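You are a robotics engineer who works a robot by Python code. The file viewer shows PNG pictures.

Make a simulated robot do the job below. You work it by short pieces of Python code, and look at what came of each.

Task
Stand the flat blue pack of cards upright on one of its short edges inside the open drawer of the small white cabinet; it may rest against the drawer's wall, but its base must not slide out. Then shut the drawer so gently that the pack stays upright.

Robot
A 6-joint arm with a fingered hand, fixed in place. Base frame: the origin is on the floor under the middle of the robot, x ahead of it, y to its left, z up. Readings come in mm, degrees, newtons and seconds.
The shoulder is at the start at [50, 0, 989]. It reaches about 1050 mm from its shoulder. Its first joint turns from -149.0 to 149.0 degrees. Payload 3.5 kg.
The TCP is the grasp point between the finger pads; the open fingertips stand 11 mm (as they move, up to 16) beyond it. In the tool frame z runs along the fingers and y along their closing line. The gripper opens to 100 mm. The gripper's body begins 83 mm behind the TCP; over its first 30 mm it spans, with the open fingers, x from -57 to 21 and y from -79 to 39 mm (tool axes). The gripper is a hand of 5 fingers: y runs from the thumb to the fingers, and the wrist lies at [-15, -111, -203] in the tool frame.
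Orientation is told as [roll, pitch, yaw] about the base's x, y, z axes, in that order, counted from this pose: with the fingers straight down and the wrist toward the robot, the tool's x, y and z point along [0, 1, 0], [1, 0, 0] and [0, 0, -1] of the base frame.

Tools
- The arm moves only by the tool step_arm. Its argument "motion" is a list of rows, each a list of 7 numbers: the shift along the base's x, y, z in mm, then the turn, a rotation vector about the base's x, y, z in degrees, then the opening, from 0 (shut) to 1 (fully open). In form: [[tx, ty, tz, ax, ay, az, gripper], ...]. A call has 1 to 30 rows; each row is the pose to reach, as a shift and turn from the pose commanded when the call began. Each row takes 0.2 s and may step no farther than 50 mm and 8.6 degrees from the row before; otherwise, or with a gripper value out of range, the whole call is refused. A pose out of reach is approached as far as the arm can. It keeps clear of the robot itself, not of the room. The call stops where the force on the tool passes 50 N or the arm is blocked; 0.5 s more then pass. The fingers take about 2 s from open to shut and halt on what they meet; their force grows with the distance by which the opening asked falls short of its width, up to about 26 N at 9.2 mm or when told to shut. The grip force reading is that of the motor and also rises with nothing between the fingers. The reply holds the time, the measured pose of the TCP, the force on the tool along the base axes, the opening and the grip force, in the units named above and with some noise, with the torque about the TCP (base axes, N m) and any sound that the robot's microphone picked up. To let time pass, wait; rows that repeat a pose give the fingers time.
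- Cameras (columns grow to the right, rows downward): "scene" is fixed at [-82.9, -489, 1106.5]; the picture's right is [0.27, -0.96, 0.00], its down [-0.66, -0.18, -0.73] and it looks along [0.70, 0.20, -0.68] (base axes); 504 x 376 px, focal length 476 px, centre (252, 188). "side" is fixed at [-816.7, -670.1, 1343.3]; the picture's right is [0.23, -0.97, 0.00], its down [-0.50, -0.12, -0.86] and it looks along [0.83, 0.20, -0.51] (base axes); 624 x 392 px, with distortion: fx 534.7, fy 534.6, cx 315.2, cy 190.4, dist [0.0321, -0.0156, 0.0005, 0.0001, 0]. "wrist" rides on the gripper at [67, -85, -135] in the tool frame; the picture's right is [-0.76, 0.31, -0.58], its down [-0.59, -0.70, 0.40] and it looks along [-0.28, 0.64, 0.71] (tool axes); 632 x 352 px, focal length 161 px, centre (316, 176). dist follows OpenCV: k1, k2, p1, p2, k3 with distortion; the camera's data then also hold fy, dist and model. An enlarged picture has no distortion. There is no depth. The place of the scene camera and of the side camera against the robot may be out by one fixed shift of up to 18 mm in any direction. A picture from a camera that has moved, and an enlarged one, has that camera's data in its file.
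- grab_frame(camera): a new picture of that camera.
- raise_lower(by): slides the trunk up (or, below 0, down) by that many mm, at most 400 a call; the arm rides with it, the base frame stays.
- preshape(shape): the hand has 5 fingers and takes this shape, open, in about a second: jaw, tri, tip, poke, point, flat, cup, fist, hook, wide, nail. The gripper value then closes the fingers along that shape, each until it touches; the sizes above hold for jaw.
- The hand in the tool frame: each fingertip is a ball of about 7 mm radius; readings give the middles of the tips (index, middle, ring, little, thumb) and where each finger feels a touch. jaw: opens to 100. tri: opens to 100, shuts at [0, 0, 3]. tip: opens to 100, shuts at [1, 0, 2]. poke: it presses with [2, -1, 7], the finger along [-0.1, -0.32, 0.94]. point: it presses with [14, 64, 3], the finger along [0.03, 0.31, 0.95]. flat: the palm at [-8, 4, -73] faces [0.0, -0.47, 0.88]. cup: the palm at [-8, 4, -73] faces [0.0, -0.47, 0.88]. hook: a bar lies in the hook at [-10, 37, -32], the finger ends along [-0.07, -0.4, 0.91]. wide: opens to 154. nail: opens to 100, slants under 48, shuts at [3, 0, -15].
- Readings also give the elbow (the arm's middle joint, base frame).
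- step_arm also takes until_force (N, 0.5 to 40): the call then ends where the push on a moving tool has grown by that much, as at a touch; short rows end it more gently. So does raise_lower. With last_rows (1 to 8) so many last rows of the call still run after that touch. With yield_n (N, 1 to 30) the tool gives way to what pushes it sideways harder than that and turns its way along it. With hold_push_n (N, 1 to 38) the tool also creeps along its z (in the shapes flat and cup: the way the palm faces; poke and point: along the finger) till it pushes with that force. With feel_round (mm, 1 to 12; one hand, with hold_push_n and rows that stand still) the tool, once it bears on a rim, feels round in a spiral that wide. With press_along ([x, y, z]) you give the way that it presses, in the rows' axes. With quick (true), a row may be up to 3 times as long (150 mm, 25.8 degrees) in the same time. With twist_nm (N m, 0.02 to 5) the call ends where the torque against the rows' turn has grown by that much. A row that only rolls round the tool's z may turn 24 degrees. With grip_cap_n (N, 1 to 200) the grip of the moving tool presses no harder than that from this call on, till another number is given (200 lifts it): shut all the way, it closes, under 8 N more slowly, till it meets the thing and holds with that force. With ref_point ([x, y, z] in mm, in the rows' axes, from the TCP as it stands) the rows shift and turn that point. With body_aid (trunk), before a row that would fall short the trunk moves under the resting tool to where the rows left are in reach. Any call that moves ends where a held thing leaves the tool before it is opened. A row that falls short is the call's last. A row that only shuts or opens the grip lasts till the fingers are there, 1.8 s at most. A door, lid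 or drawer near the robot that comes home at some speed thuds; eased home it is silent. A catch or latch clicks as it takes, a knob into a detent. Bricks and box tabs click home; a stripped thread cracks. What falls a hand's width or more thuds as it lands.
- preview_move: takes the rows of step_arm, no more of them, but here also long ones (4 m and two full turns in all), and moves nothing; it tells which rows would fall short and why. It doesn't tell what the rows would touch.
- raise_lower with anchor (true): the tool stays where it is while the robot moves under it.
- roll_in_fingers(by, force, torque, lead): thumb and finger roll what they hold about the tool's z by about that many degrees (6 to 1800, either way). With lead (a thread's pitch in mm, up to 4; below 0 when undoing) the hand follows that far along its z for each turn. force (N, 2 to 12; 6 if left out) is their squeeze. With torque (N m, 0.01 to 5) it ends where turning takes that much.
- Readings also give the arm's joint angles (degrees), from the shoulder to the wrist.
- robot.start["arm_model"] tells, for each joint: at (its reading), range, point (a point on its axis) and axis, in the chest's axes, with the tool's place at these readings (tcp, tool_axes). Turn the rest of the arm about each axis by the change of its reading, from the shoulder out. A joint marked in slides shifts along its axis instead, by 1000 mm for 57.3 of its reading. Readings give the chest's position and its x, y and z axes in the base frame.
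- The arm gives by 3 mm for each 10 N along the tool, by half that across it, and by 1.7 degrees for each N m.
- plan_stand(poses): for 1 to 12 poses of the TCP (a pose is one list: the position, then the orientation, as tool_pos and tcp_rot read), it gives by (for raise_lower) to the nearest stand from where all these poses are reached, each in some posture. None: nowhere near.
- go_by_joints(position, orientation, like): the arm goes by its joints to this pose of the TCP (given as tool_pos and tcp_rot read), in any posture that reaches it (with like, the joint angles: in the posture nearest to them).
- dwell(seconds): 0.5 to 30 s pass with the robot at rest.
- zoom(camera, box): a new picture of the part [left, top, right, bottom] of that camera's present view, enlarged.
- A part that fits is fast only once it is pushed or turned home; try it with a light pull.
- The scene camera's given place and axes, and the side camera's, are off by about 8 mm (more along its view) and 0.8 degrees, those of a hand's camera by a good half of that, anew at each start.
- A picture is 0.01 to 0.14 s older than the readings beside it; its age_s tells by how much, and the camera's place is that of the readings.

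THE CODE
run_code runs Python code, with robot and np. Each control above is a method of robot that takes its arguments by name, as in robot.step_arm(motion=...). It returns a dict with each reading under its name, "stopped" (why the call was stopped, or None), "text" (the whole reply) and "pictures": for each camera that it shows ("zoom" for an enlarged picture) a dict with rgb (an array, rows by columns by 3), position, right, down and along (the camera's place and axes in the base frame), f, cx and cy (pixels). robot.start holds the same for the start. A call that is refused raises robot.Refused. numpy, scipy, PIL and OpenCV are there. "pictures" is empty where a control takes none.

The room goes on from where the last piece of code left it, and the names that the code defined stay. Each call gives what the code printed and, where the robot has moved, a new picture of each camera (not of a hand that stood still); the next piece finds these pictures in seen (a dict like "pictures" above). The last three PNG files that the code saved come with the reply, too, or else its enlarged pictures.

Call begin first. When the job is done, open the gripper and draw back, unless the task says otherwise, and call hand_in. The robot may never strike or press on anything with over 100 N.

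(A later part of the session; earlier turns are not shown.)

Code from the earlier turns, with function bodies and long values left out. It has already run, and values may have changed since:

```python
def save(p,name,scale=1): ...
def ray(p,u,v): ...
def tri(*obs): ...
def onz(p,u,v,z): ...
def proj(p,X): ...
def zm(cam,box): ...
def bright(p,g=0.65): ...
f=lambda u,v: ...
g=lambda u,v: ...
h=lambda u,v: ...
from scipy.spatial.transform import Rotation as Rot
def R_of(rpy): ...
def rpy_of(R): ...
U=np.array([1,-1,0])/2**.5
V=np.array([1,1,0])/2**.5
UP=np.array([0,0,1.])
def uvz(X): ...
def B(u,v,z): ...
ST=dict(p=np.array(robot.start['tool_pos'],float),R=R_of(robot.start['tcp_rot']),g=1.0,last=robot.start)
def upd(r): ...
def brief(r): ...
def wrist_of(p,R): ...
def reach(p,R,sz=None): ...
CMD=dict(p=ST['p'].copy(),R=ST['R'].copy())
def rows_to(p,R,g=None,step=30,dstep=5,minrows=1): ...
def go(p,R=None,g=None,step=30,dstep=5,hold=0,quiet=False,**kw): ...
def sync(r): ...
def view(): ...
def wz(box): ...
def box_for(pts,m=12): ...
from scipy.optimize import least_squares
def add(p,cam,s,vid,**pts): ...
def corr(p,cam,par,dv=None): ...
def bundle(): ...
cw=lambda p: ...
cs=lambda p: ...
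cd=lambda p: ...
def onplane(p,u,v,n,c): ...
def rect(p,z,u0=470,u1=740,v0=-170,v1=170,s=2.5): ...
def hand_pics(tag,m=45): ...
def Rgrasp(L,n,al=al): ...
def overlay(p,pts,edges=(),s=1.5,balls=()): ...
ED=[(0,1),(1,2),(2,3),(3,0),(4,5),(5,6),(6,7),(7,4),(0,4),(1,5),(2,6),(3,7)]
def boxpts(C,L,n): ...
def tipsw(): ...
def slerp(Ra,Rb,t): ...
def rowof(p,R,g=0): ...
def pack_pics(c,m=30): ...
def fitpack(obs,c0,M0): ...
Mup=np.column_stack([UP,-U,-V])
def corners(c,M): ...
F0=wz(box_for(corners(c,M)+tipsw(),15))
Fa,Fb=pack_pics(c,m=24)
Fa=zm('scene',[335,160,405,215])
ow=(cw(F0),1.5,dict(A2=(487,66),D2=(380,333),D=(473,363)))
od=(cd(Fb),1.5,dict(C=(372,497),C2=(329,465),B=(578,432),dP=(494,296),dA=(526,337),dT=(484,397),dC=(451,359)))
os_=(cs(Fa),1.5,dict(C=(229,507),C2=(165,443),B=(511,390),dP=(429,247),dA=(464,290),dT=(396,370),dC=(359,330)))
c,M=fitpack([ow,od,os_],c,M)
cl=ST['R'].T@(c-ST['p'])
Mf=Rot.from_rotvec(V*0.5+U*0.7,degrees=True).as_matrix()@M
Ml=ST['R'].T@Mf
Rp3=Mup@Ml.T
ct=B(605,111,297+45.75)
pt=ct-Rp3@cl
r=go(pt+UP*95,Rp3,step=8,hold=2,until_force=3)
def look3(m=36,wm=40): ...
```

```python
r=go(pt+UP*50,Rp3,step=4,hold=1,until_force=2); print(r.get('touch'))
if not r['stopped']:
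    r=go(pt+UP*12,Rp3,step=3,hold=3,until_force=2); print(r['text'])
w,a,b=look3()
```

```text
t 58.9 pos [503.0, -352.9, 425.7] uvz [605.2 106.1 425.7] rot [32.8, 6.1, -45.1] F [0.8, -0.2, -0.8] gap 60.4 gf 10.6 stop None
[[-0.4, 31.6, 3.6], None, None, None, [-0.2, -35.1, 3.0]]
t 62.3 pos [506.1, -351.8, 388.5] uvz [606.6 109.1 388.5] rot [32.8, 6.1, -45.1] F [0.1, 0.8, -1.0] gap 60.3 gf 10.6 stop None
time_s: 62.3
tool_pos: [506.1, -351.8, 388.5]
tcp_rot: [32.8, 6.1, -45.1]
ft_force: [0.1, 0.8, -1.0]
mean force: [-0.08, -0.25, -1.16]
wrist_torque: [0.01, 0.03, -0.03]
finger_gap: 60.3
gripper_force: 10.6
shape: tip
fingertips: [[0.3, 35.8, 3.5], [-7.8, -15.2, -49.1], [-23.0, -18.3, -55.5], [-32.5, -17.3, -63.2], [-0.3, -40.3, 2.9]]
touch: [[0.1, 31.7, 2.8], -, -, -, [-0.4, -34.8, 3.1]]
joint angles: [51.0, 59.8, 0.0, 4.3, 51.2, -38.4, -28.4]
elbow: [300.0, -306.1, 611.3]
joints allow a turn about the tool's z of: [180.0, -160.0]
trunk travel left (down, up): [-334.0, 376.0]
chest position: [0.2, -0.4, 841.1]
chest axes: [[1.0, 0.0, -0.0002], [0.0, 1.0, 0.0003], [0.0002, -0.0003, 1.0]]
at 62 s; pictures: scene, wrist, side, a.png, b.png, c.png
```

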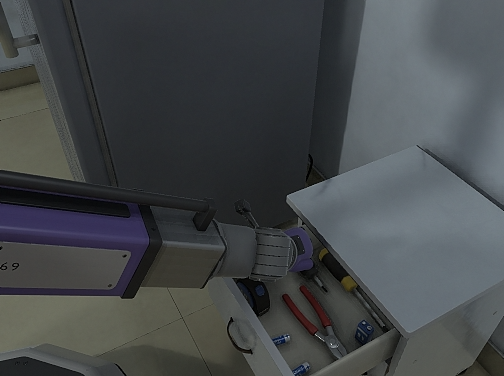

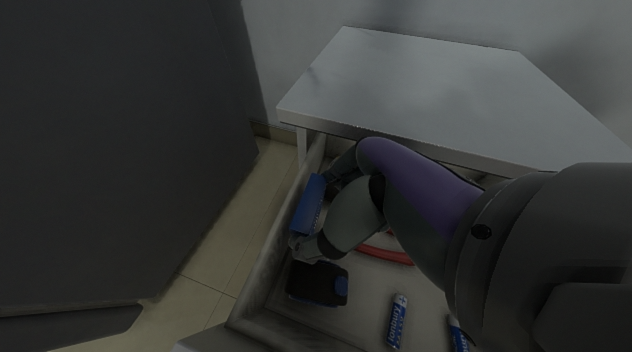

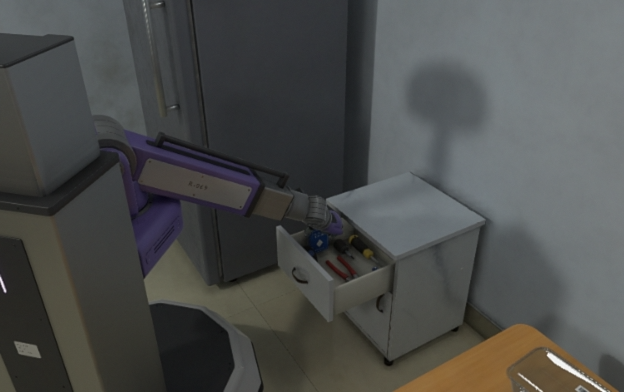

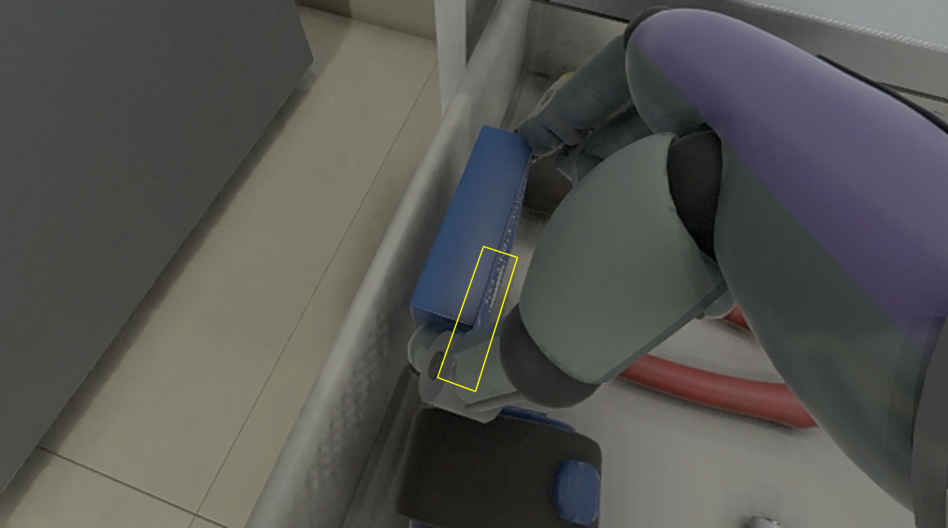

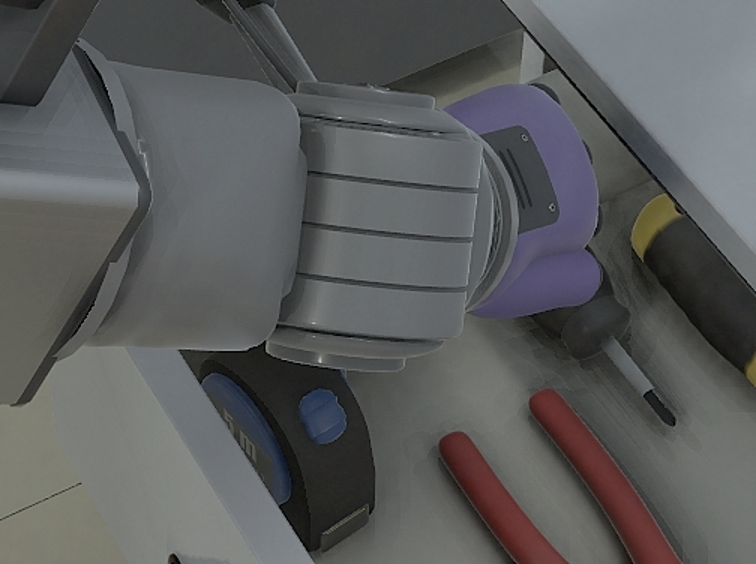

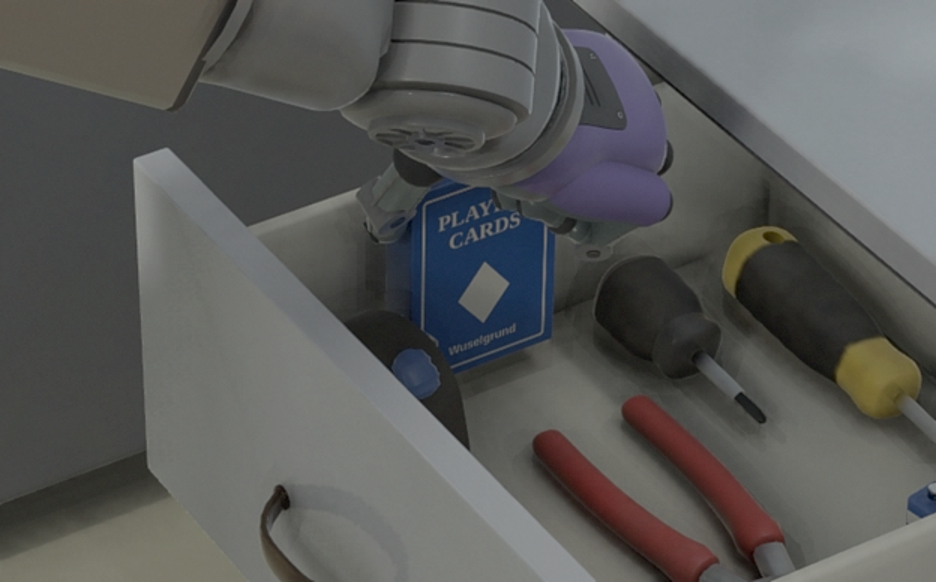

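```python
r=go(pt-UP*6,Rp3,step=0.8,until_force=1.5); print(r['text'])
r=robot.dwell(seconds=1); upd(r); print(r['text'])
print('pack bottom est',uvz(ST['p']+ST['R']@cl-UP*45.75))
w,a,b=look3(m=26)
```

```text
!! stopped in row 21: the force on the tool changed by as much as was asked; the commanded pose now lies on the row's line, as far along as the tool got 4.5
time_s: 66.9
tool_pos: [504.1, -353.8, 374.2]
tcp_rot: [32.8, 6.1, -45.1]
ft_force: [-0.4, 0.7, -0.8]
wrist_torque: [0.02, 0.02, 0.04]
finger_gap: 60.3
gripper_force: 10.1
shape: tip
fingertips: [[0.3, 35.8, 3.5], [-7.8, -15.2, -49.1], [-23.0, -18.3, -55.5], [-32.5, -17.3, -63.2], [-0.8, -39.6, 3.0]]
touch: [[0.7, 31.4, 3.0], -, -, -, [0.5, -34.8, 3.3]]
joint angles: [51.0, 58.5, 0.0, 4.7, 52.5, -37.7, -30.1]
elbow: [300.3, -306.2, 600.6]
joints allow a turn about the tool's z of: [180.0, -150.0]
trunk travel left (down, up): [-337.0, 373.0]
chest position: [0.2, -0.4, 841.1]
chest axes: [[1.0, 0.0, -0.0002], [0.0, 1.0, 0.0003], [0.0002, -0.0003, 1.0]]
stopped in row 21: the force on the tool changed by as much as was asked; the commanded pose now lies on the row's line, as far along as the tool got
time_s: 66.9
tool_pos: [504.1, -353.8, 374.2]
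tcp_rot: [32.8, 6.1, -45.1]
ft_force: [-0.4, 0.7, -0.8]
wrist_torque: [0.02, 0.02, 0.04]
finger_gap: 60.3
gripper_force: 10.1
shape: tip
fingertips: [[0.3, 35.8, 3.5], [-7.8, -15.2, -49.1], [-23.0, -18.3, -55.5], [-32.5, -17.3, -63.2], [-0.8, -39.6, 3.0]]
touch: [[0.7, 31.4, 3.0], -, -, -, [0.5, -34.8, 3.3]]
joint angles: [51.0, 58.5, 0.0, 4.7, 52.5, -37.7, -30.1]
elbow: [300.3, -306.2, 600.6]
joints allow a turn about the tool's z of: [180.0, -150.0]
trunk travel left (down, up): [-337.0, 373.0]
chest position: [0.2, -0.4, 841.1]
chest axes: [[1.0, 0.0, -0.0002], [0.0, 1.0, 0.0003], [0.0002, -0.0003, 1.0]]
stopped in row 21: the force on the tool changed by as much as was asked; the commanded pose now lies on the row's line, as far along as the tool got
time_s: 67.9
tool_pos: [504.1, -353.8, 374.2]
tcp_rot: [32.8, 6.1, -45.1]
ft_force: [-0.1, -0.5, -1.0]
mean force: [0.21, 0.14, -0.79]
wrist_torque: [-0.01, 0.01, 0.02]
finger_gap: 60.3
gripper_force: 9.6
shape: tip
fingertips: [[0.3, 35.8, 3.5], [-7.8, -15.2, -49.1], [-23.0, -18.3, -55.5], [-32.5, -17.3, -63.2], [-0.8, -39.6, 3.0]]
touch: [[0.3, 31.6, 2.8], -, -, -, [-0.2, -35.7, 3.6]]
joint angles: [51.0, 58.5, 0.0, 4.7, 52.5, -37.7, -30.1]
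elbow: [300.3, -306.2, 600.6]
trunk travel left (down, up): [-337.0, 373.0]
chest position: [0.2, -0.4, 841.1]
chest axes: [[1.0, 0.0, -0.0002], [0.0, 1.0, 0.0003], [0.0002, -0.0003, 1.0]]
pack bottom est [605.6 109.8 295.2]
at 68 s; pictures: scene, wrist, side, a.png, b.png, c.png
```

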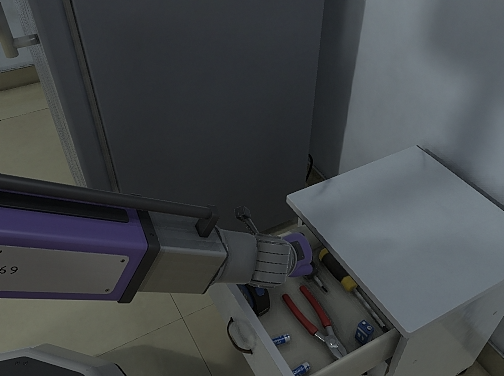

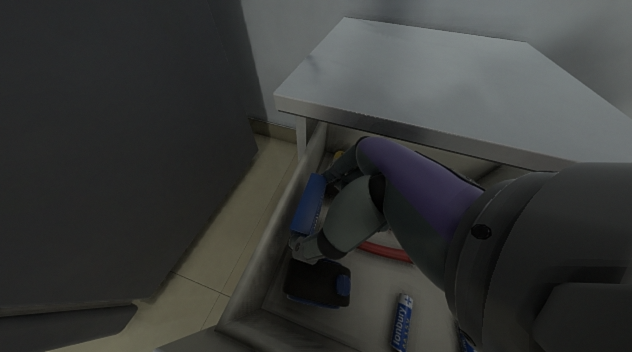

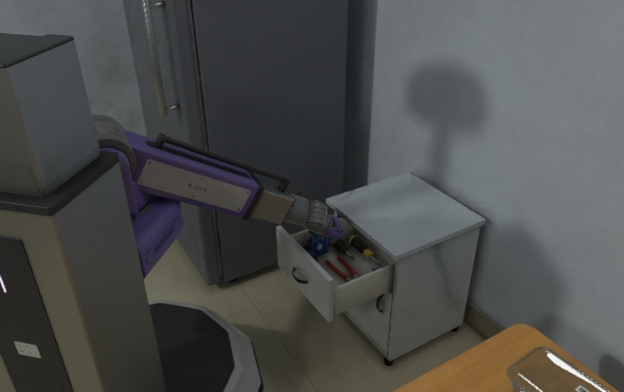

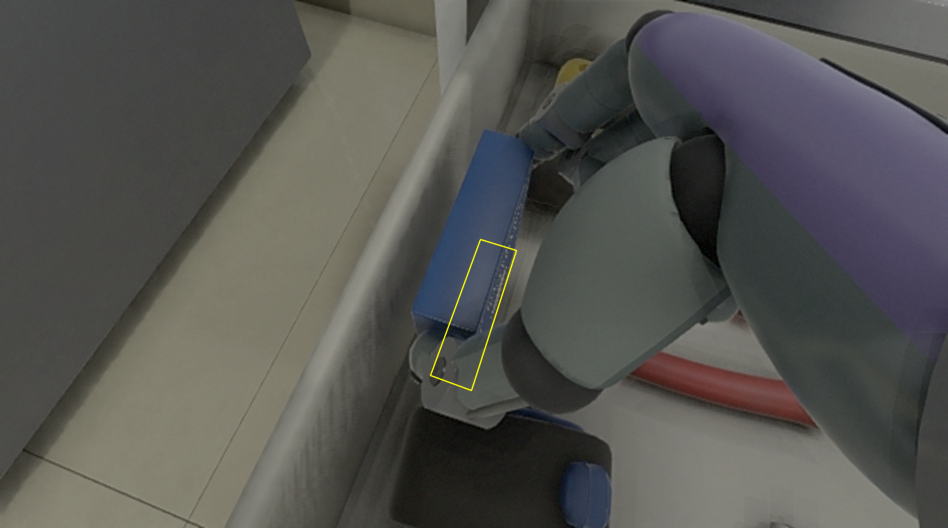

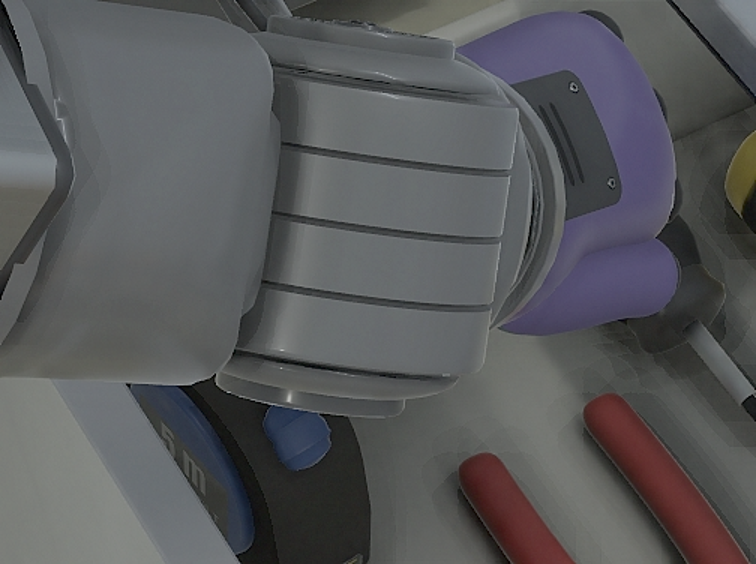

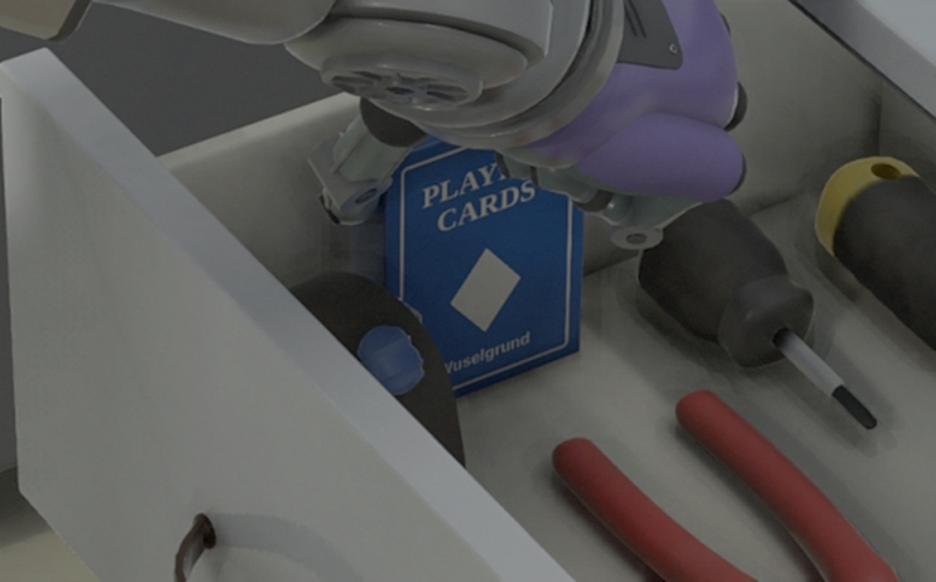

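```python
for i in range(6):
    r=go(CMD['p']-UP*0.5,CMD['R'],hold=4,quiet=True)
    print(uvz(r['tool_pos']),r['mean force'],r['touch'])
    if r['mean force'][2]>0.3: break
w,a,b=look3(m=26)
```

```text
[606.8 106.3 373.9] [-0.21, 0.19, 0.36] [[-0.2, 30.7, 3.8], None, None, None, [-0.3, -35.1, 3.5]]
at 69 s; pictures: scene, wrist, side, a.png, b.png, c.png
```

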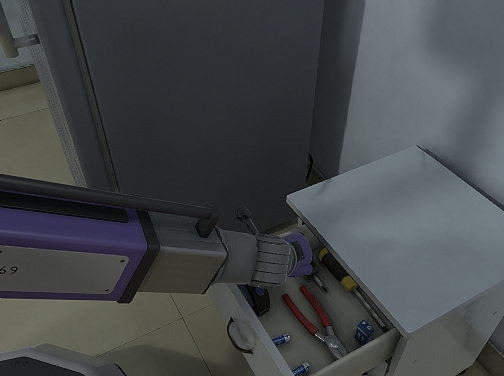

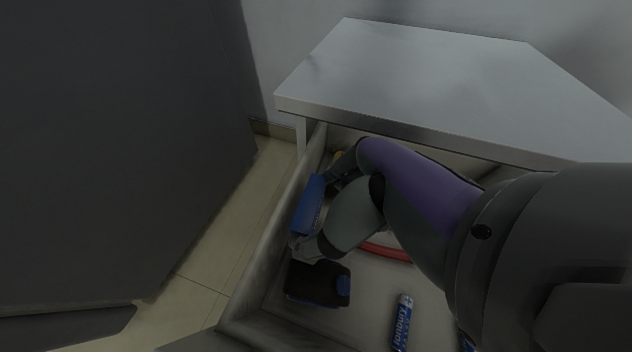

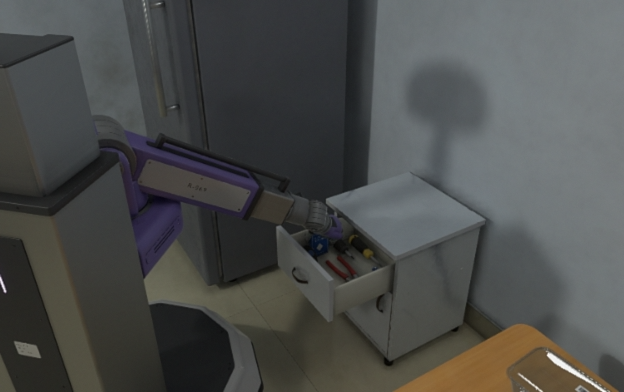

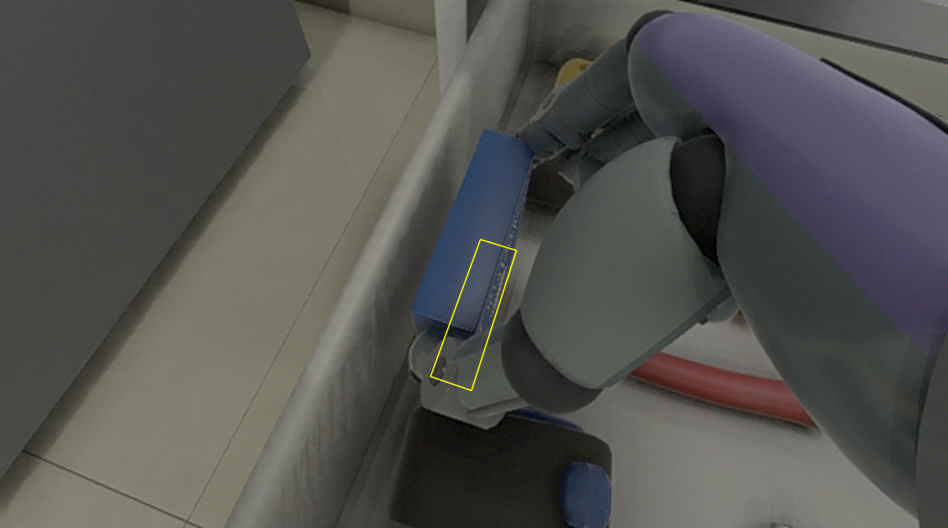

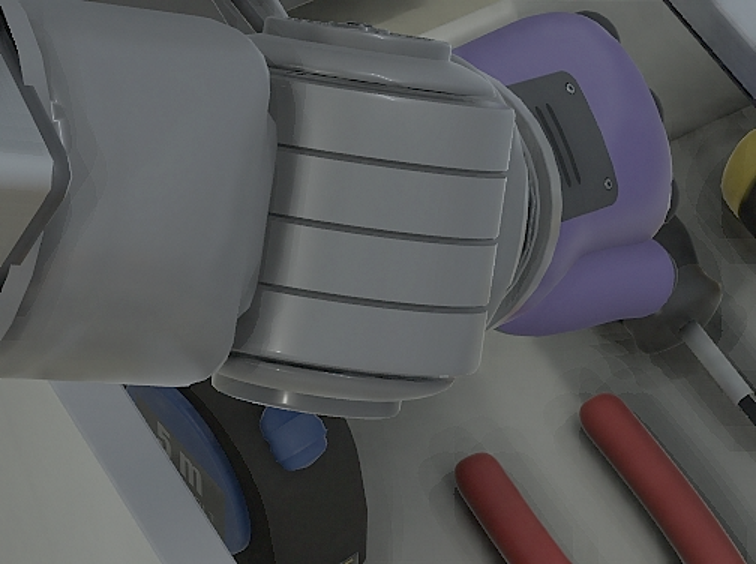

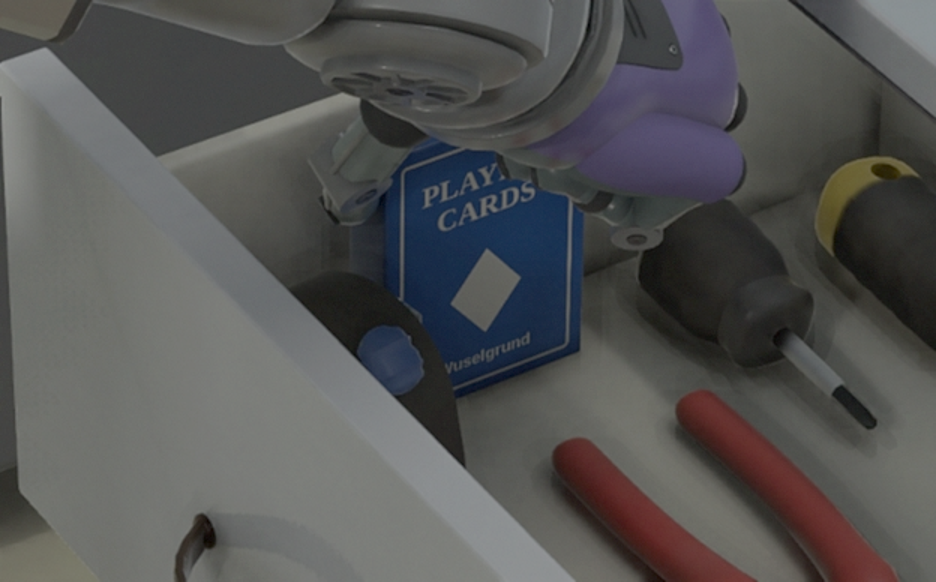

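```python
r=robot.step_arm(motion=[[0,0,0,0,0,0,g] for g in (0.58,0.62,0.66,0.70,0.74,0.78,0.78,0.78,0.78)]); upd(r); ST['g']=0.78; print(r['text'])
w,a,b=look3(m=26)
```

```text
time_s: 71.8
tool_pos: [504.2, -353.9, 373.7]
tcp_rot: [32.8, 6.1, -45.1]
ft_force: [-0.2, 0.7, 0.2]
mean force: [0.03, 0.03, 0.21]
wrist_torque: [-0.02, 0.02, 0.0]
finger_gap: 78.3
gripper_force: 0.0
shape: tip
fingertips: [[0.2, 45.7, 2.2], [-8.6, -12.6, -32.3], [-23.2, -16.8, -41.4], [-32.9, -16.1, -49.2], [-0.1, -47.1, 4.4]]
joint angles: [51.0, 58.5, 0.0, 4.7, 52.5, -37.7, -30.1]
elbow: [300.3, -306.2, 600.6]
joints allow a turn about the tool's z of: [180.0, -150.0]
trunk travel left (down, up): [-337.0, 373.0]
chest position: [0.2, -0.4, 841.1]
chest axes: [[1.0, 0.0, -0.0002], [0.0, 1.0, 0.0002], [0.0002, -0.0002, 1.0]]
at 72 s; pictures: scene, wrist, side, a.png, b.png, c.png
```

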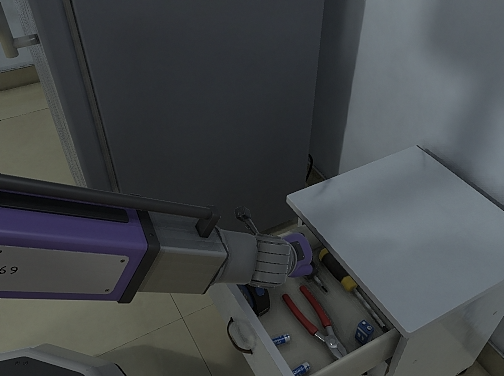

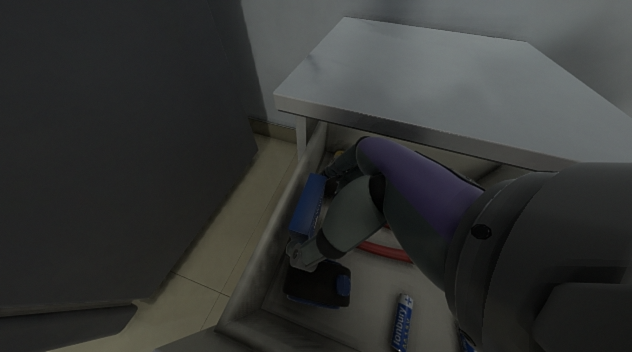

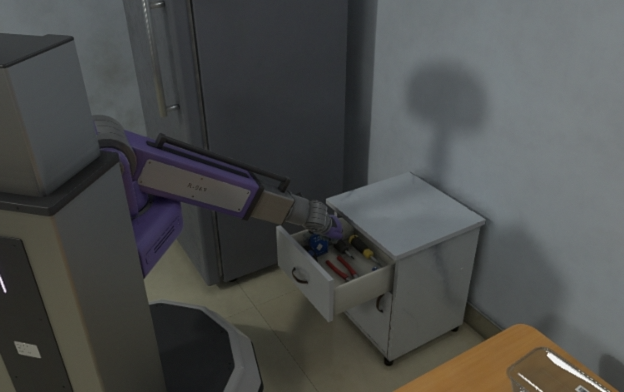

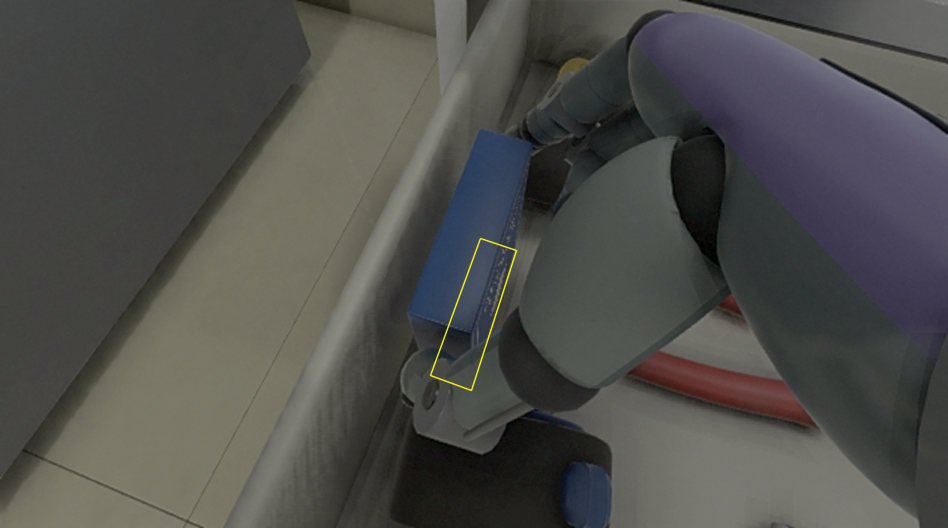

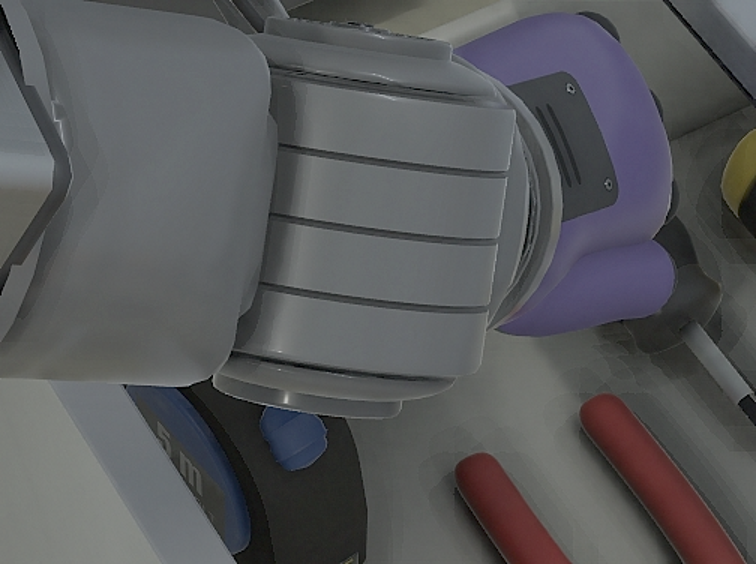

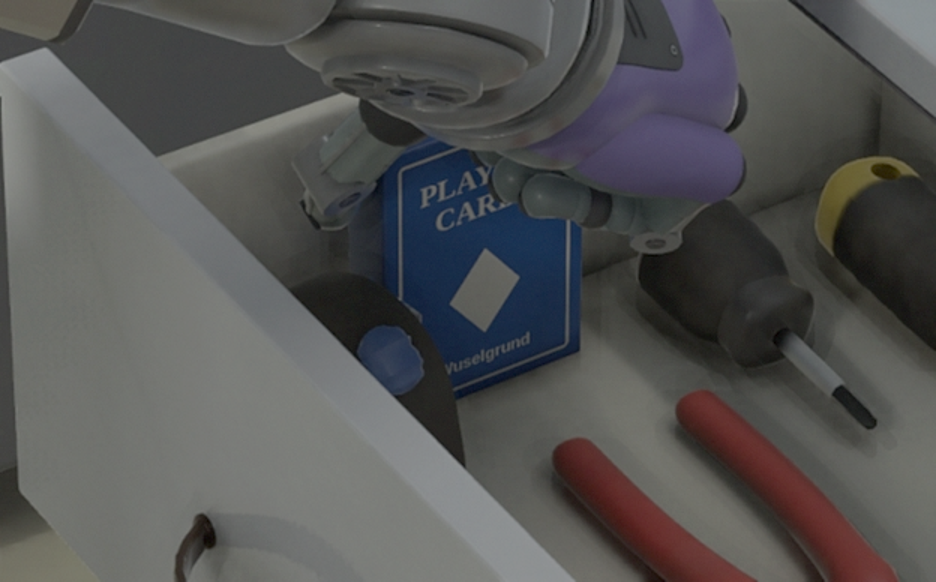

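```python
p0=CMD['p'].copy()
r=go(p0+B(0,-18,30),step=3,until_force=3); print(r.get('touch'))
if not r['stopped']:
    r=go(p0+B(-12,-40,70),step=5,until_force=3); print(r.get('touch'))
if not r['stopped']:
    r=go(p0+B(-5,-70,130),step=10,hold=1)
w=wz(box_for(corners(ct,Mup),35)); a,b=pack_pics(ct,m=26)
save(bright(w),'a.png',1.5);save(bright(a),'b.png',1.5);save(bright(b),'c.png',1.5)
```

```text
t 74.6 pos [492.6, -367.0, 404.7] uvz [607.8  88.8 404.7] rot [32.8, 6.1, -45.1] F [-0.7, 0.1, 0.6] gap 78.3 gf 0.0 stop None
None
t 77.0 pos [467.6, -373.3, 445.1] uvz [594.6  66.7 445.1] rot [32.9, 6.1, -45.2] F [-0.4, 0.5, 0.0] gap 78.3 gf 0.1 stop None
None
t 78.8 pos [450.9, -397.5, 503.5] uvz [599.9  37.8 503.5] rot [32.8, 6.1, -45.2] F [0.7, -0.7, -0.2] gap 78.3 gf 0.0 stop None
at 79 s; pictures: scene, wrist, side, a.png, b.png, c.png
```

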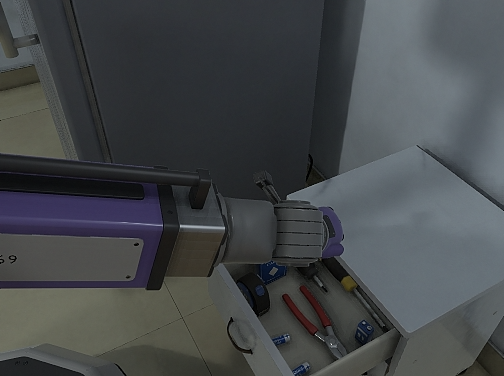

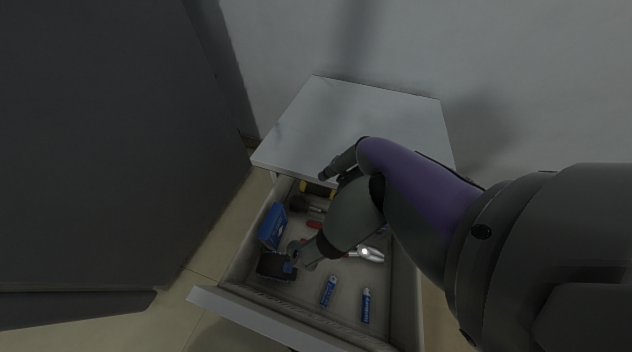

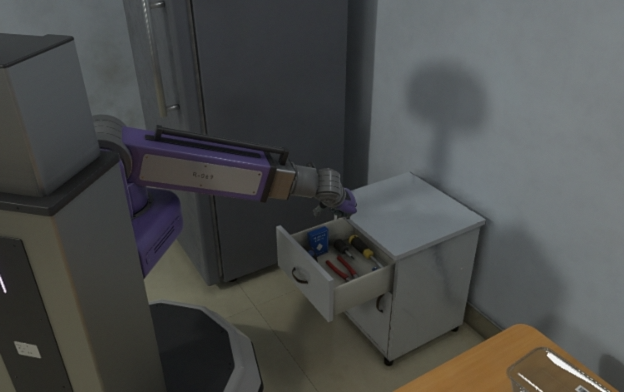

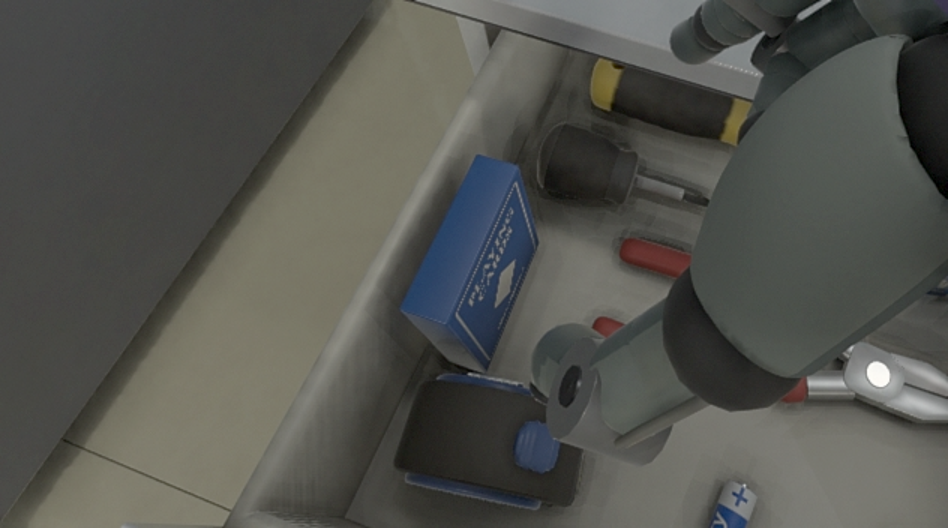

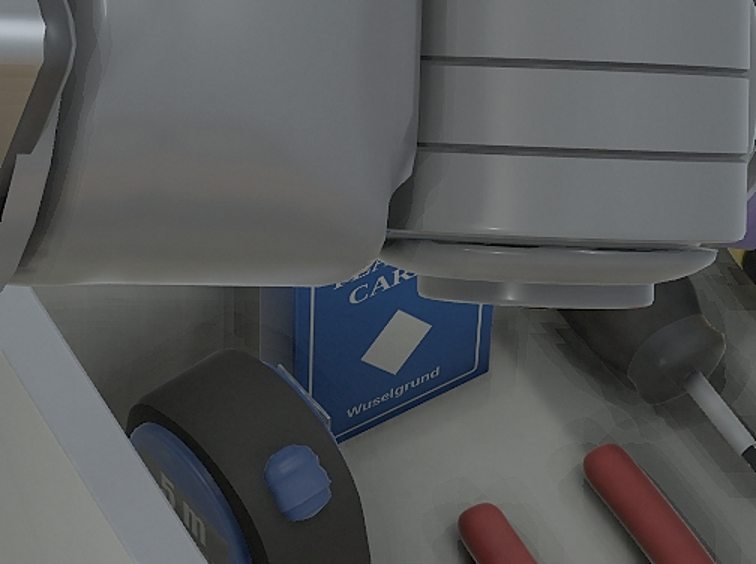

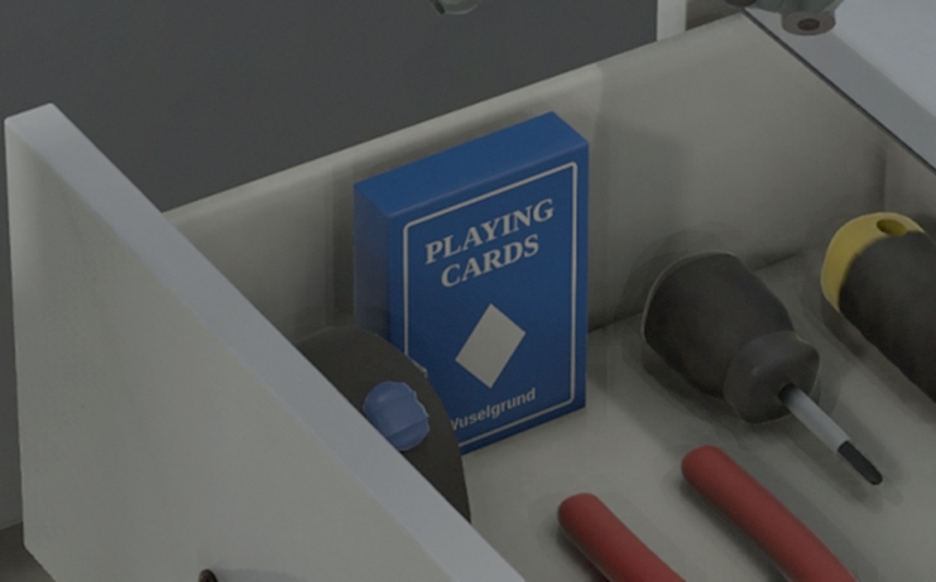

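```python
cS,MS=fitpack([(cw(w),1.5,dict(A2=(477,155),A=(519,166),D2=(402,310),D=(449,326),B=(539,242),C=(484,372))),(cd(b),1.5,dict(A2=(552,112),A=(589,141),D2=(354,184),D=(388,216),B=(585,405),dP=(491,303),dA=(526,335),dT=(490,388),dC=(455,358)))],ct,Mup)
ft=np.array([-0.1,-0.32,0.94]);ft/=np.linalg.norm(ft); tipT=np.array([2,-1,7.])
def Rpoke(pitch,psi,roll=0):
    pitch,psi=np.radians([pitch,psi])
    f=np.cos(pitch)*(np.cos(psi)*U-np.sin(psi)*V)-np.sin(pitch)*UP
    def fr(f,x): x=x-f*(x@f); x/=np.linalg.norm(x); return np.column_stack([x,np.cross(f,x),f])
    return Rot.from_rotvec(f*roll,degrees=True).as_matrix()@fr(f,UP.copy())@fr(ft,np.array([1.,0,0])).T
for pitch,psi,roll in [(30,5,0),(30,5,20),(30,5,-20),(35,0,15),(35,10,30)]:
    R=Rpoke(pitch,psi,roll); print(pitch,psi,roll,rpy_of(R))
    for u,z in ((450,500),(450,402),(690,402)):
        p=B(u,15,z)-R@tipT; print('  ',uvz(wrist_of(p,R)),uvz(p+R@np.array([67,-85,-135])),[reach(p,R,sz) for sz in (841,950)])
```

```text
centre [604.1 111.  341.2] lean u,v deg [-0.15  0.09] yaw off 1.0 rms 1.63
30 5 0 [  66.91   -7.61 -157.24]
   [309.7 199.7 551.6] [390.  146.  603.4] [{'d': 430, 'pitch': np.float64(-42.2), 'bend': np.float64(84.0)}, {'d': 510, 'pitch': np.float64(-51.3), 'bend': np.float64(82.1)}]
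   [309.7 199.7 453.6] [390.  146.  505.4] [{'d': 502, 'pitch': np.float64(-50.6), 'bend': np.float64(82.2)}, {'d': 590, 'pitch': np.float64(-57.3), 'bend': np.float64(80.9)}]
   [549.7 199.7 453.6] [630.  146.  505.4] [{'d': 664, 'pitch': np.float64(-35.7), 'bend': np.float64(74.9)}, {'d': 733, 'pitch': np.float64(-42.7), 'bend': np.float64(74.3)}]
30 5 20 [  60.36    8.42 -167.37]
   [340.  198.1 604.2] [407.5 118.4 637.6] [{'d': 418, 'pitch': np.float64(-34.5), 'bend': np.float64(80.2)}, {'d': 488, 'pitch': np.float64(-45.1), 'bend': np.float64(75.4)}]
   [340.  198.1 506.2] [407.5 118.4 539.6] [{'d': 480, 'pitch': np.float64(-44.2), 'bend': np.float64(75.8)}, {'d': 562, 'pitch': np.float64(-52.2), 'bend': np.float64(72.4)}]
   [580.  198.1 506.2] [647.5 118.4 539.6] [{'d': 659, 'pitch': np.float64(-30.5), 'bend': np.float64(73.2)}, {'d': 720, 'pitch': np.float64(-38.0), 'bend': np.float64(70.4)}]
30 5 -20 [  70.87  -24.48 -148.27]
   [279.5 180.6 502.4] [368.  158.9 563.4] [{'d': 441, 'pitch': np.float64(-50.1), 'bend': np.float64(87.2)}, {'d': 530, 'pitch': np.float64(-57.7), 'bend': np.float64(87.8)}]
   [279.5 180.6 404.4] [368.  158.9 465.4] [{'d': 520, 'pitch': np.float64(-57.1), 'bend': np.float64(87.7)}, {'d': 615, 'pitch': np.float64(-62.6), 'bend': np.float64(88.2)}]
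   [519.5 180.6 404.4] [608.  158.9 465.4] [{'d': 667, 'pitch': np.float64(-40.9), 'bend': np.float64(76.0)}, {'d': 743, 'pitch': np.float64(-47.2), 'bend': np.float64(77.6)}]
35 0 15 [  57.72    2.43 -159.93]
   [325.3 189.6 602.3] [405.6 122.1 634.2] [{'d': 405, 'pitch': np.float64(-36.1), 'bend': np.float64(77.3)}, {'d': 478, 'pitch': np.float64(-46.7), 'bend': np.float64(73.1)}]
   [325.3 189.6 504.3] [405.6 122.1 536.2] [{'d': 470, 'pitch': np.float64(-45.8), 'bend': np.float64(73.5)}, {'d': 553, 'pitch': np.float64(-53.7), 'bend': np.float64(70.7)}]
   [565.3 189.6 504.3] [645.6 122.1 536.2] [{'d': 646, 'pitch': np.float64(-31.4), 'bend': np.float64(69.9)}, {'d': 709, 'pitch': np.float64(-39.0), 'bend': np.float64(67.5)}]
35 10 30 [  51.6    13.1  -179.39]
   [381.2 195.1 639. ] [434.5 100.5 654.6] [{'d': 430, 'pitch': np.float64(-28.0), 'bend': np.float64(84.4)}, {'d': 491, 'pitch': np.float64(-39.3), 'bend': np.float64(77.1)}]
   [381.2 195.1 541. ] [434.5 100.5 556.6] [{'d': 484, 'pitch': np.float64(-38.3), 'bend': np.float64(77.7)}, {'d': 558, 'pitch': np.float64(-47.1), 'bend': np.float64(72.2)}]
   [621.2 195.1 541. ] [674.5 100.5 556.6] [{'d': 676, 'pitch': np.float64(-26.3), 'bend': np.float64(78.8)}, {'d': 731, 'pitch': np.float64(-34.0), 'bend': np.float64(74.2)}]
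at 79 s; pictures: none, as the robot has not moved
```

```python
r=go(B(640,40,560),step=15)
r=robot.raise_lower(by=60,anchor=True); sync(r); print(r['chest position'])
r=robot.preshape(shape='poke'); upd(r); print(r['text'])
Rk=Rpoke(30,6,22); Rc=CMD['R'].copy()
tp=lambda u,v,z:B(u,v,z)-Rk@tipT
path=[(B(640,40,560),slerp(Rc,Rk,.33)),(B(640,40,560),slerp(Rc,Rk,.66)),(tp(620,40,540),Rk),(tp(520,70,480),Rk),(tp(450,80,460),Rk),(tp(440,50,425),Rk),(tp(450,20,402),Rk),(tp(690,20,402),Rk)]
for p,R in path: print(uvz(p),uvz(wrist_of(p,R)),reach(p,R))
print(robot.preview_move(motion=[rowof(p,R,ST['g']) for p,R in path])['text'])
```

```text
t 80.3 pos [481.4, -423.9, 559.9] uvz [640.1  40.7 559.9] rot [32.4, 5.8, -45.0] F [-0.3, 1.3, -0.1] gap 78.3 gf 0.1 stop None
t 81.8 pos [481.2, -423.7, 560.2] uvz [639.9  40.7 560.2] rot [32.5, 5.7, -45.0] F [0.5, -0.6, 0.6] gap 78.3 gf 0.0 stop None
[0.3, -0.7, 900.2]
time_s: 83.4
tool_pos: [481.2, -423.9, 560.6]
tcp_rot: [32.6, 5.8, -45.2]
ft_force: [0.1, 0.2, 0.0]
wrist_torque: [0.02, 0.01, -0.01]
finger_gap: 0.0
gripper_force: 0.1
shape: poke
fingertips: [[1.9, 6.5, 1.2], [-9.5, -10.3, -29.5], [-24.4, -14.5, -36.4], [-36.8, -13.6, -41.7], [9.9, 0.1, -35.7]]
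joint angles: [57.9, 72.4, 0.0, 3.9, 43.3, -51.3, -21.7]
elbow: [272.3, -360.5, 763.3]
trunk travel left (down, up): [-397.0, 313.0]
chest position: [0.3, -0.7, 900.1]
chest axes: [[1.0, 0.0, -0.0001], [0.0, 1.0, 0.0004], [0.0001, -0.0004, 1.0]]
[640.  40. 560.] [460.    3.1 701.4] {'d': 469, 'pitch': np.float64(-25.1), 'bend': np.float64(12.2)}
[640.  40. 560.] [457.4 125.  674.8] {'d': 486, 'pitch': np.float64(-27.6), 'bend': np.float64(41.2)}
[613.5  42.9 541.6] [516.1 223.6 649.4] {'d': 573, 'pitch': np.float64(-25.9), 'bend': np.float64(79.6)}
[513.5  72.9 481.6] [416.1 253.6 589.4] {'d': 537, 'pitch': np.float64(-35.4), 'bend': np.float64(81.3)}
[443.5  82.9 461.6] [346.1 263.6 569.4] {'d': 507, 'pitch': np.float64(-40.7), 'bend': np.float64(82.7)}
[433.5  52.9 426.6] [336.1 233.6 534.4] {'d': 513, 'pitch': np.float64(-45.5), 'bend': np.float64(78.3)}
[443.5  22.9 403.6] [346.1 203.6 511.4] {'d': 525, 'pitch': np.float64(-47.8), 'bend': np.float64(74.2)}
[683.5  22.9 403.6] [586.1 203.6 511.4] {'d': 694, 'pitch': np.float64(-34.1), 'bend': np.float64(72.5)}
would fall short: row 1, 2, 3, 4, 5, 6, 7, 8 (row 1: joint 3 at its end (1 is at the shoulder); short by 2.0 mm and 10.0 degrees; another posture of the arm reaches the last pose; with body_aid the robot looks for a place from which the rows are in reach)
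fingertips at the last pose, as now bent (base frame): [[494.0, -470.0, 404.0], [502.0, -437.0, 412.0], [506.0, -421.0, 404.0], [505.0, -410.0, 396.0], [490.0, -443.0, 430.0]]
at 83 s; pictures: scene, wrist, side
```

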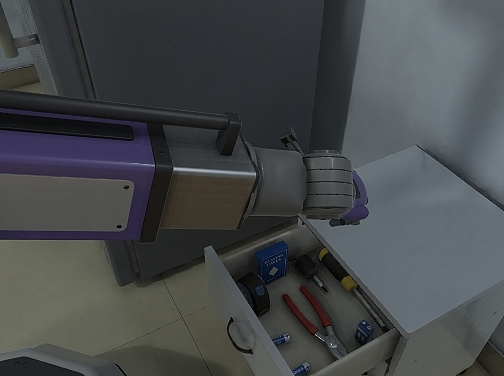

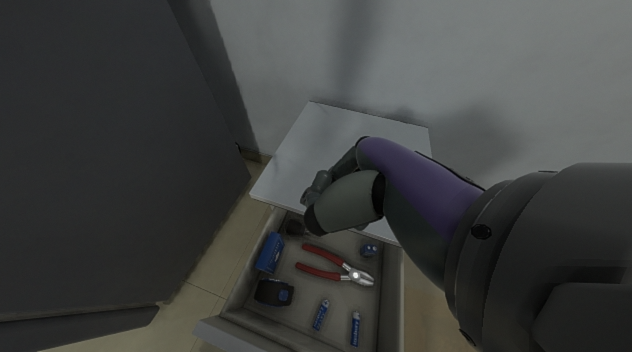

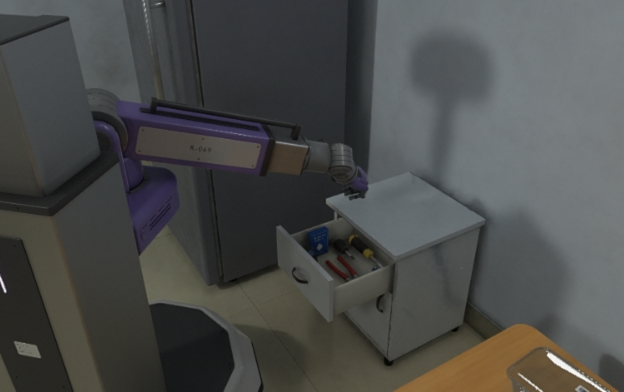

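```python
Rm1=R_of([10,5,-75]); Rm2=R_of([15,5,-125])
path=[(B(720,40,560),Rm1),(B(700,40,560),Rm2),(tp(620,40,540),Rk),(tp(520,70,490),Rk),(tp(445,80,470),Rk),(tp(435,50,425),Rk),(tp(450,20,402),Rk),(tp(690,20,402),Rk)]
pa,Ra=CMD['p'],CMD['R']
for p,R in path:
    print(uvz(p),uvz(wrist_of(p,R)),reach((p+pa)/2,slerp(Ra,R,.5)),reach(p,R)); pa,Ra=p,R
print(robot.preview_move(motion=[rowof(p,R,ST['g']) for p,R in path])['text'])
```

```text
[720.  40. 560.] [614.1  43.4 766.2] {'d': 558, 'pitch': np.float64(-15.0), 'bend': np.float64(42.5)} {'d': 593, 'pitch': np.float64(-13.0), 'bend': np.float64(45.5)}
[700.  40. 560.] [617.7 120.8 761.1] {'d': 589, 'pitch': np.float64(-13.5), 'bend': np.float64(53.1)} {'d': 604, 'pitch': np.float64(-13.3), 'bend': np.float64(66.1)}
[613.5  42.9 541.6] [516.1 223.6 649.4] {'d': 562, 'pitch': np.float64(-20.0), 'bend': np.float64(67.1)} {'d': 573, 'pitch': np.float64(-25.9), 'bend': np.float64(79.6)}
[513.5  72.9 491.6] [416.1 253.6 599.4] {'d': 549, 'pitch': np.float64(-30.1), 'bend': np.float64(80.6)} {'d': 531, 'pitch': np.float64(-34.5), 'bend': np.float64(81.7)}
[438.5  82.9 471.6] [341.1 263.6 579.4] {'d': 513, 'pitch': np.float64(-37.3), 'bend': np.float64(82.5)} {'d': 498, 'pitch': np.float64(-40.1), 'bend': np.float64(83.3)}
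[428.5  52.9 426.6] [331.1 233.6 534.4] {'d': 503, 'pitch': np.float64(-43.0), 'bend': np.float64(80.9)} {'d': 510, 'pitch': np.float64(-45.9), 'bend': np.float64(78.4)}
[443.5  22.9 403.6] [346.1 203.6 511.4] {'d': 517, 'pitch': np.float64(-46.9), 'bend': np.float64(76.3)} {'d': 525, 'pitch': np.float64(-47.8), 'bend': np.float64(74.2)}
[683.5  22.9 403.6] [586.1 203.6 511.4] {'d': 603, 'pitch': np.float64(-40.1), 'bend': np.float64(73.1)} {'d': 694, 'pitch': np.float64(-34.1), 'bend': np.float64(72.5)}
would fall short: row 3, 4, 5, 6, 7, 8 (row 3: joint 6 at its end (1 is at the shoulder); short by 25.0 mm and 20.0 degrees; another posture of the arm reaches the last pose; with body_aid the robot looks for a place from which the rows are in reach)
fingertips at the last pose, as now bent (base frame): [[494.0, -470.0, 404.0], [502.0, -437.0, 412.0], [506.0, -421.0, 404.0], [505.0, -410.0, 396.0], [490.0, -443.0, 430.0]]
at 83 s; pictures: scene, wrist, side
```

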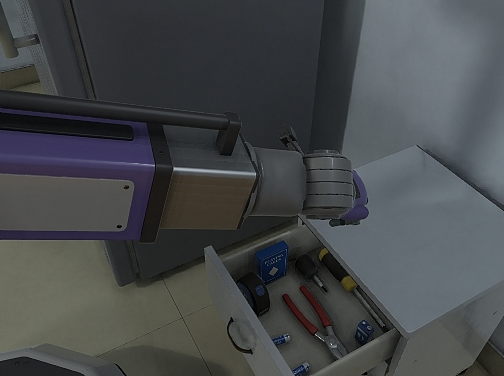

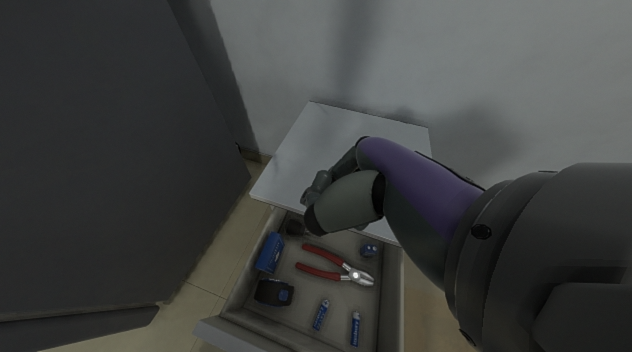

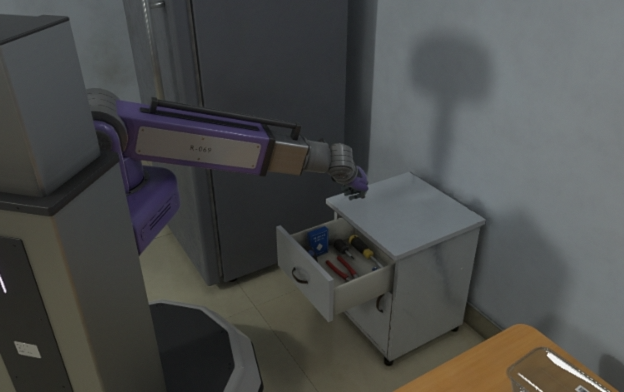

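```python
AM=robot.start['arm_model']
def fk(q,ch=None):
    ch=np.array(ST['last']['chest position'] if ch is None else ch,float)
    p=np.array(AM['tcp'],float); R=np.array(AM['tool_axes'],float).T
    for i in range(6,-1,-1):
        a=np.array(AM['axis'][i],float); d=q[i]-AM['at'][i]
        if not a.any(): continue
        if AM['slides'][i]: p=p+a*d*1000/57.3
        else:
            Q=Rot.from_rotvec(a/np.linalg.norm(a)*d,degrees=True).as_matrix(); o=np.array(AM['point'][i]); p=o+Q@(p-o); R=Q@R
    return p+ch,R
q0=np.array(ST['last']['joint angles']); print(fk(q0)[0],ST['p'])
def ik(p,R,qi):
    idx=[0,1,3,4,5,6]
    def res(x):
        q=np.zeros(7);q[idx]=x; a,b=fk(q); return np.r_[a-p,3*Rot.from_matrix(b@R.T).as_rotvec(degrees=True)]
    s=least_squares(res,np.array(qi,float)[idx]); q=np.zeros(7);q[idx]=s.x; return q
qi=[25,65,0,5,95,75,10]
Q=[ik(p,R,qi) for p,R in [(tp(640,40,570),Rk)]+path[2:]]
for q in Q: print(q)
for t in np.linspace(0,1,7):
    p,R=fk(q0+(Q[0]-q0)*t); print(uvz(p),uvz(wrist_of(p,R)),uvz(p+R@np.array([67,-85,-135])))
```

```text
[ 480.36 -424.72  561.34] [ 481.2 -423.9  560.6]
[ 24.28  67.53   0.     5.65 118.97  80.92   9.93]
[ 23.49  64.05   0.     5.38 118.72  79.87  13.37]
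[ 15.03  55.54   0.     2.99 121.22  81.96  24.52]
[  8.1   49.92   0.     1.07 124.45  83.56  32.29]
[ 10.99  44.2    0.     1.76 121.91  78.66  35.96]
[ 16.4   42.23   0.     2.61 118.    74.47  35.81]
[ 27.91  55.94   0.    12.31 115.16  72.77  19.02]
[640.   39.3 561.3] [545.4 -82.1 734.7] [570.3  23.5 718.9]
[719.5  69.8 595.9] [556.8 -32.2 725.8] [613.7  61.3 732.6]
[769.8  75.7 628.5] [563.1  18.8 716.7] [644.5  85.6 747.4]
[786.7  63.  642.9] [564.2  70.5 707.6] [659.2  98.8 754.3]
[768.4  44.6 632.8] [560.  122.2 698.3] [656.3 107.5 748.6]
[715.8  34.7 603.8] [550.6 173.4 688.9] [636.  119.5 731.8]
[633.5  42.9 571.6] [536.1 223.6 679.4] [600.6 140.6 710.6]
at 83 s; pictures: none, as the robot has not moved
```

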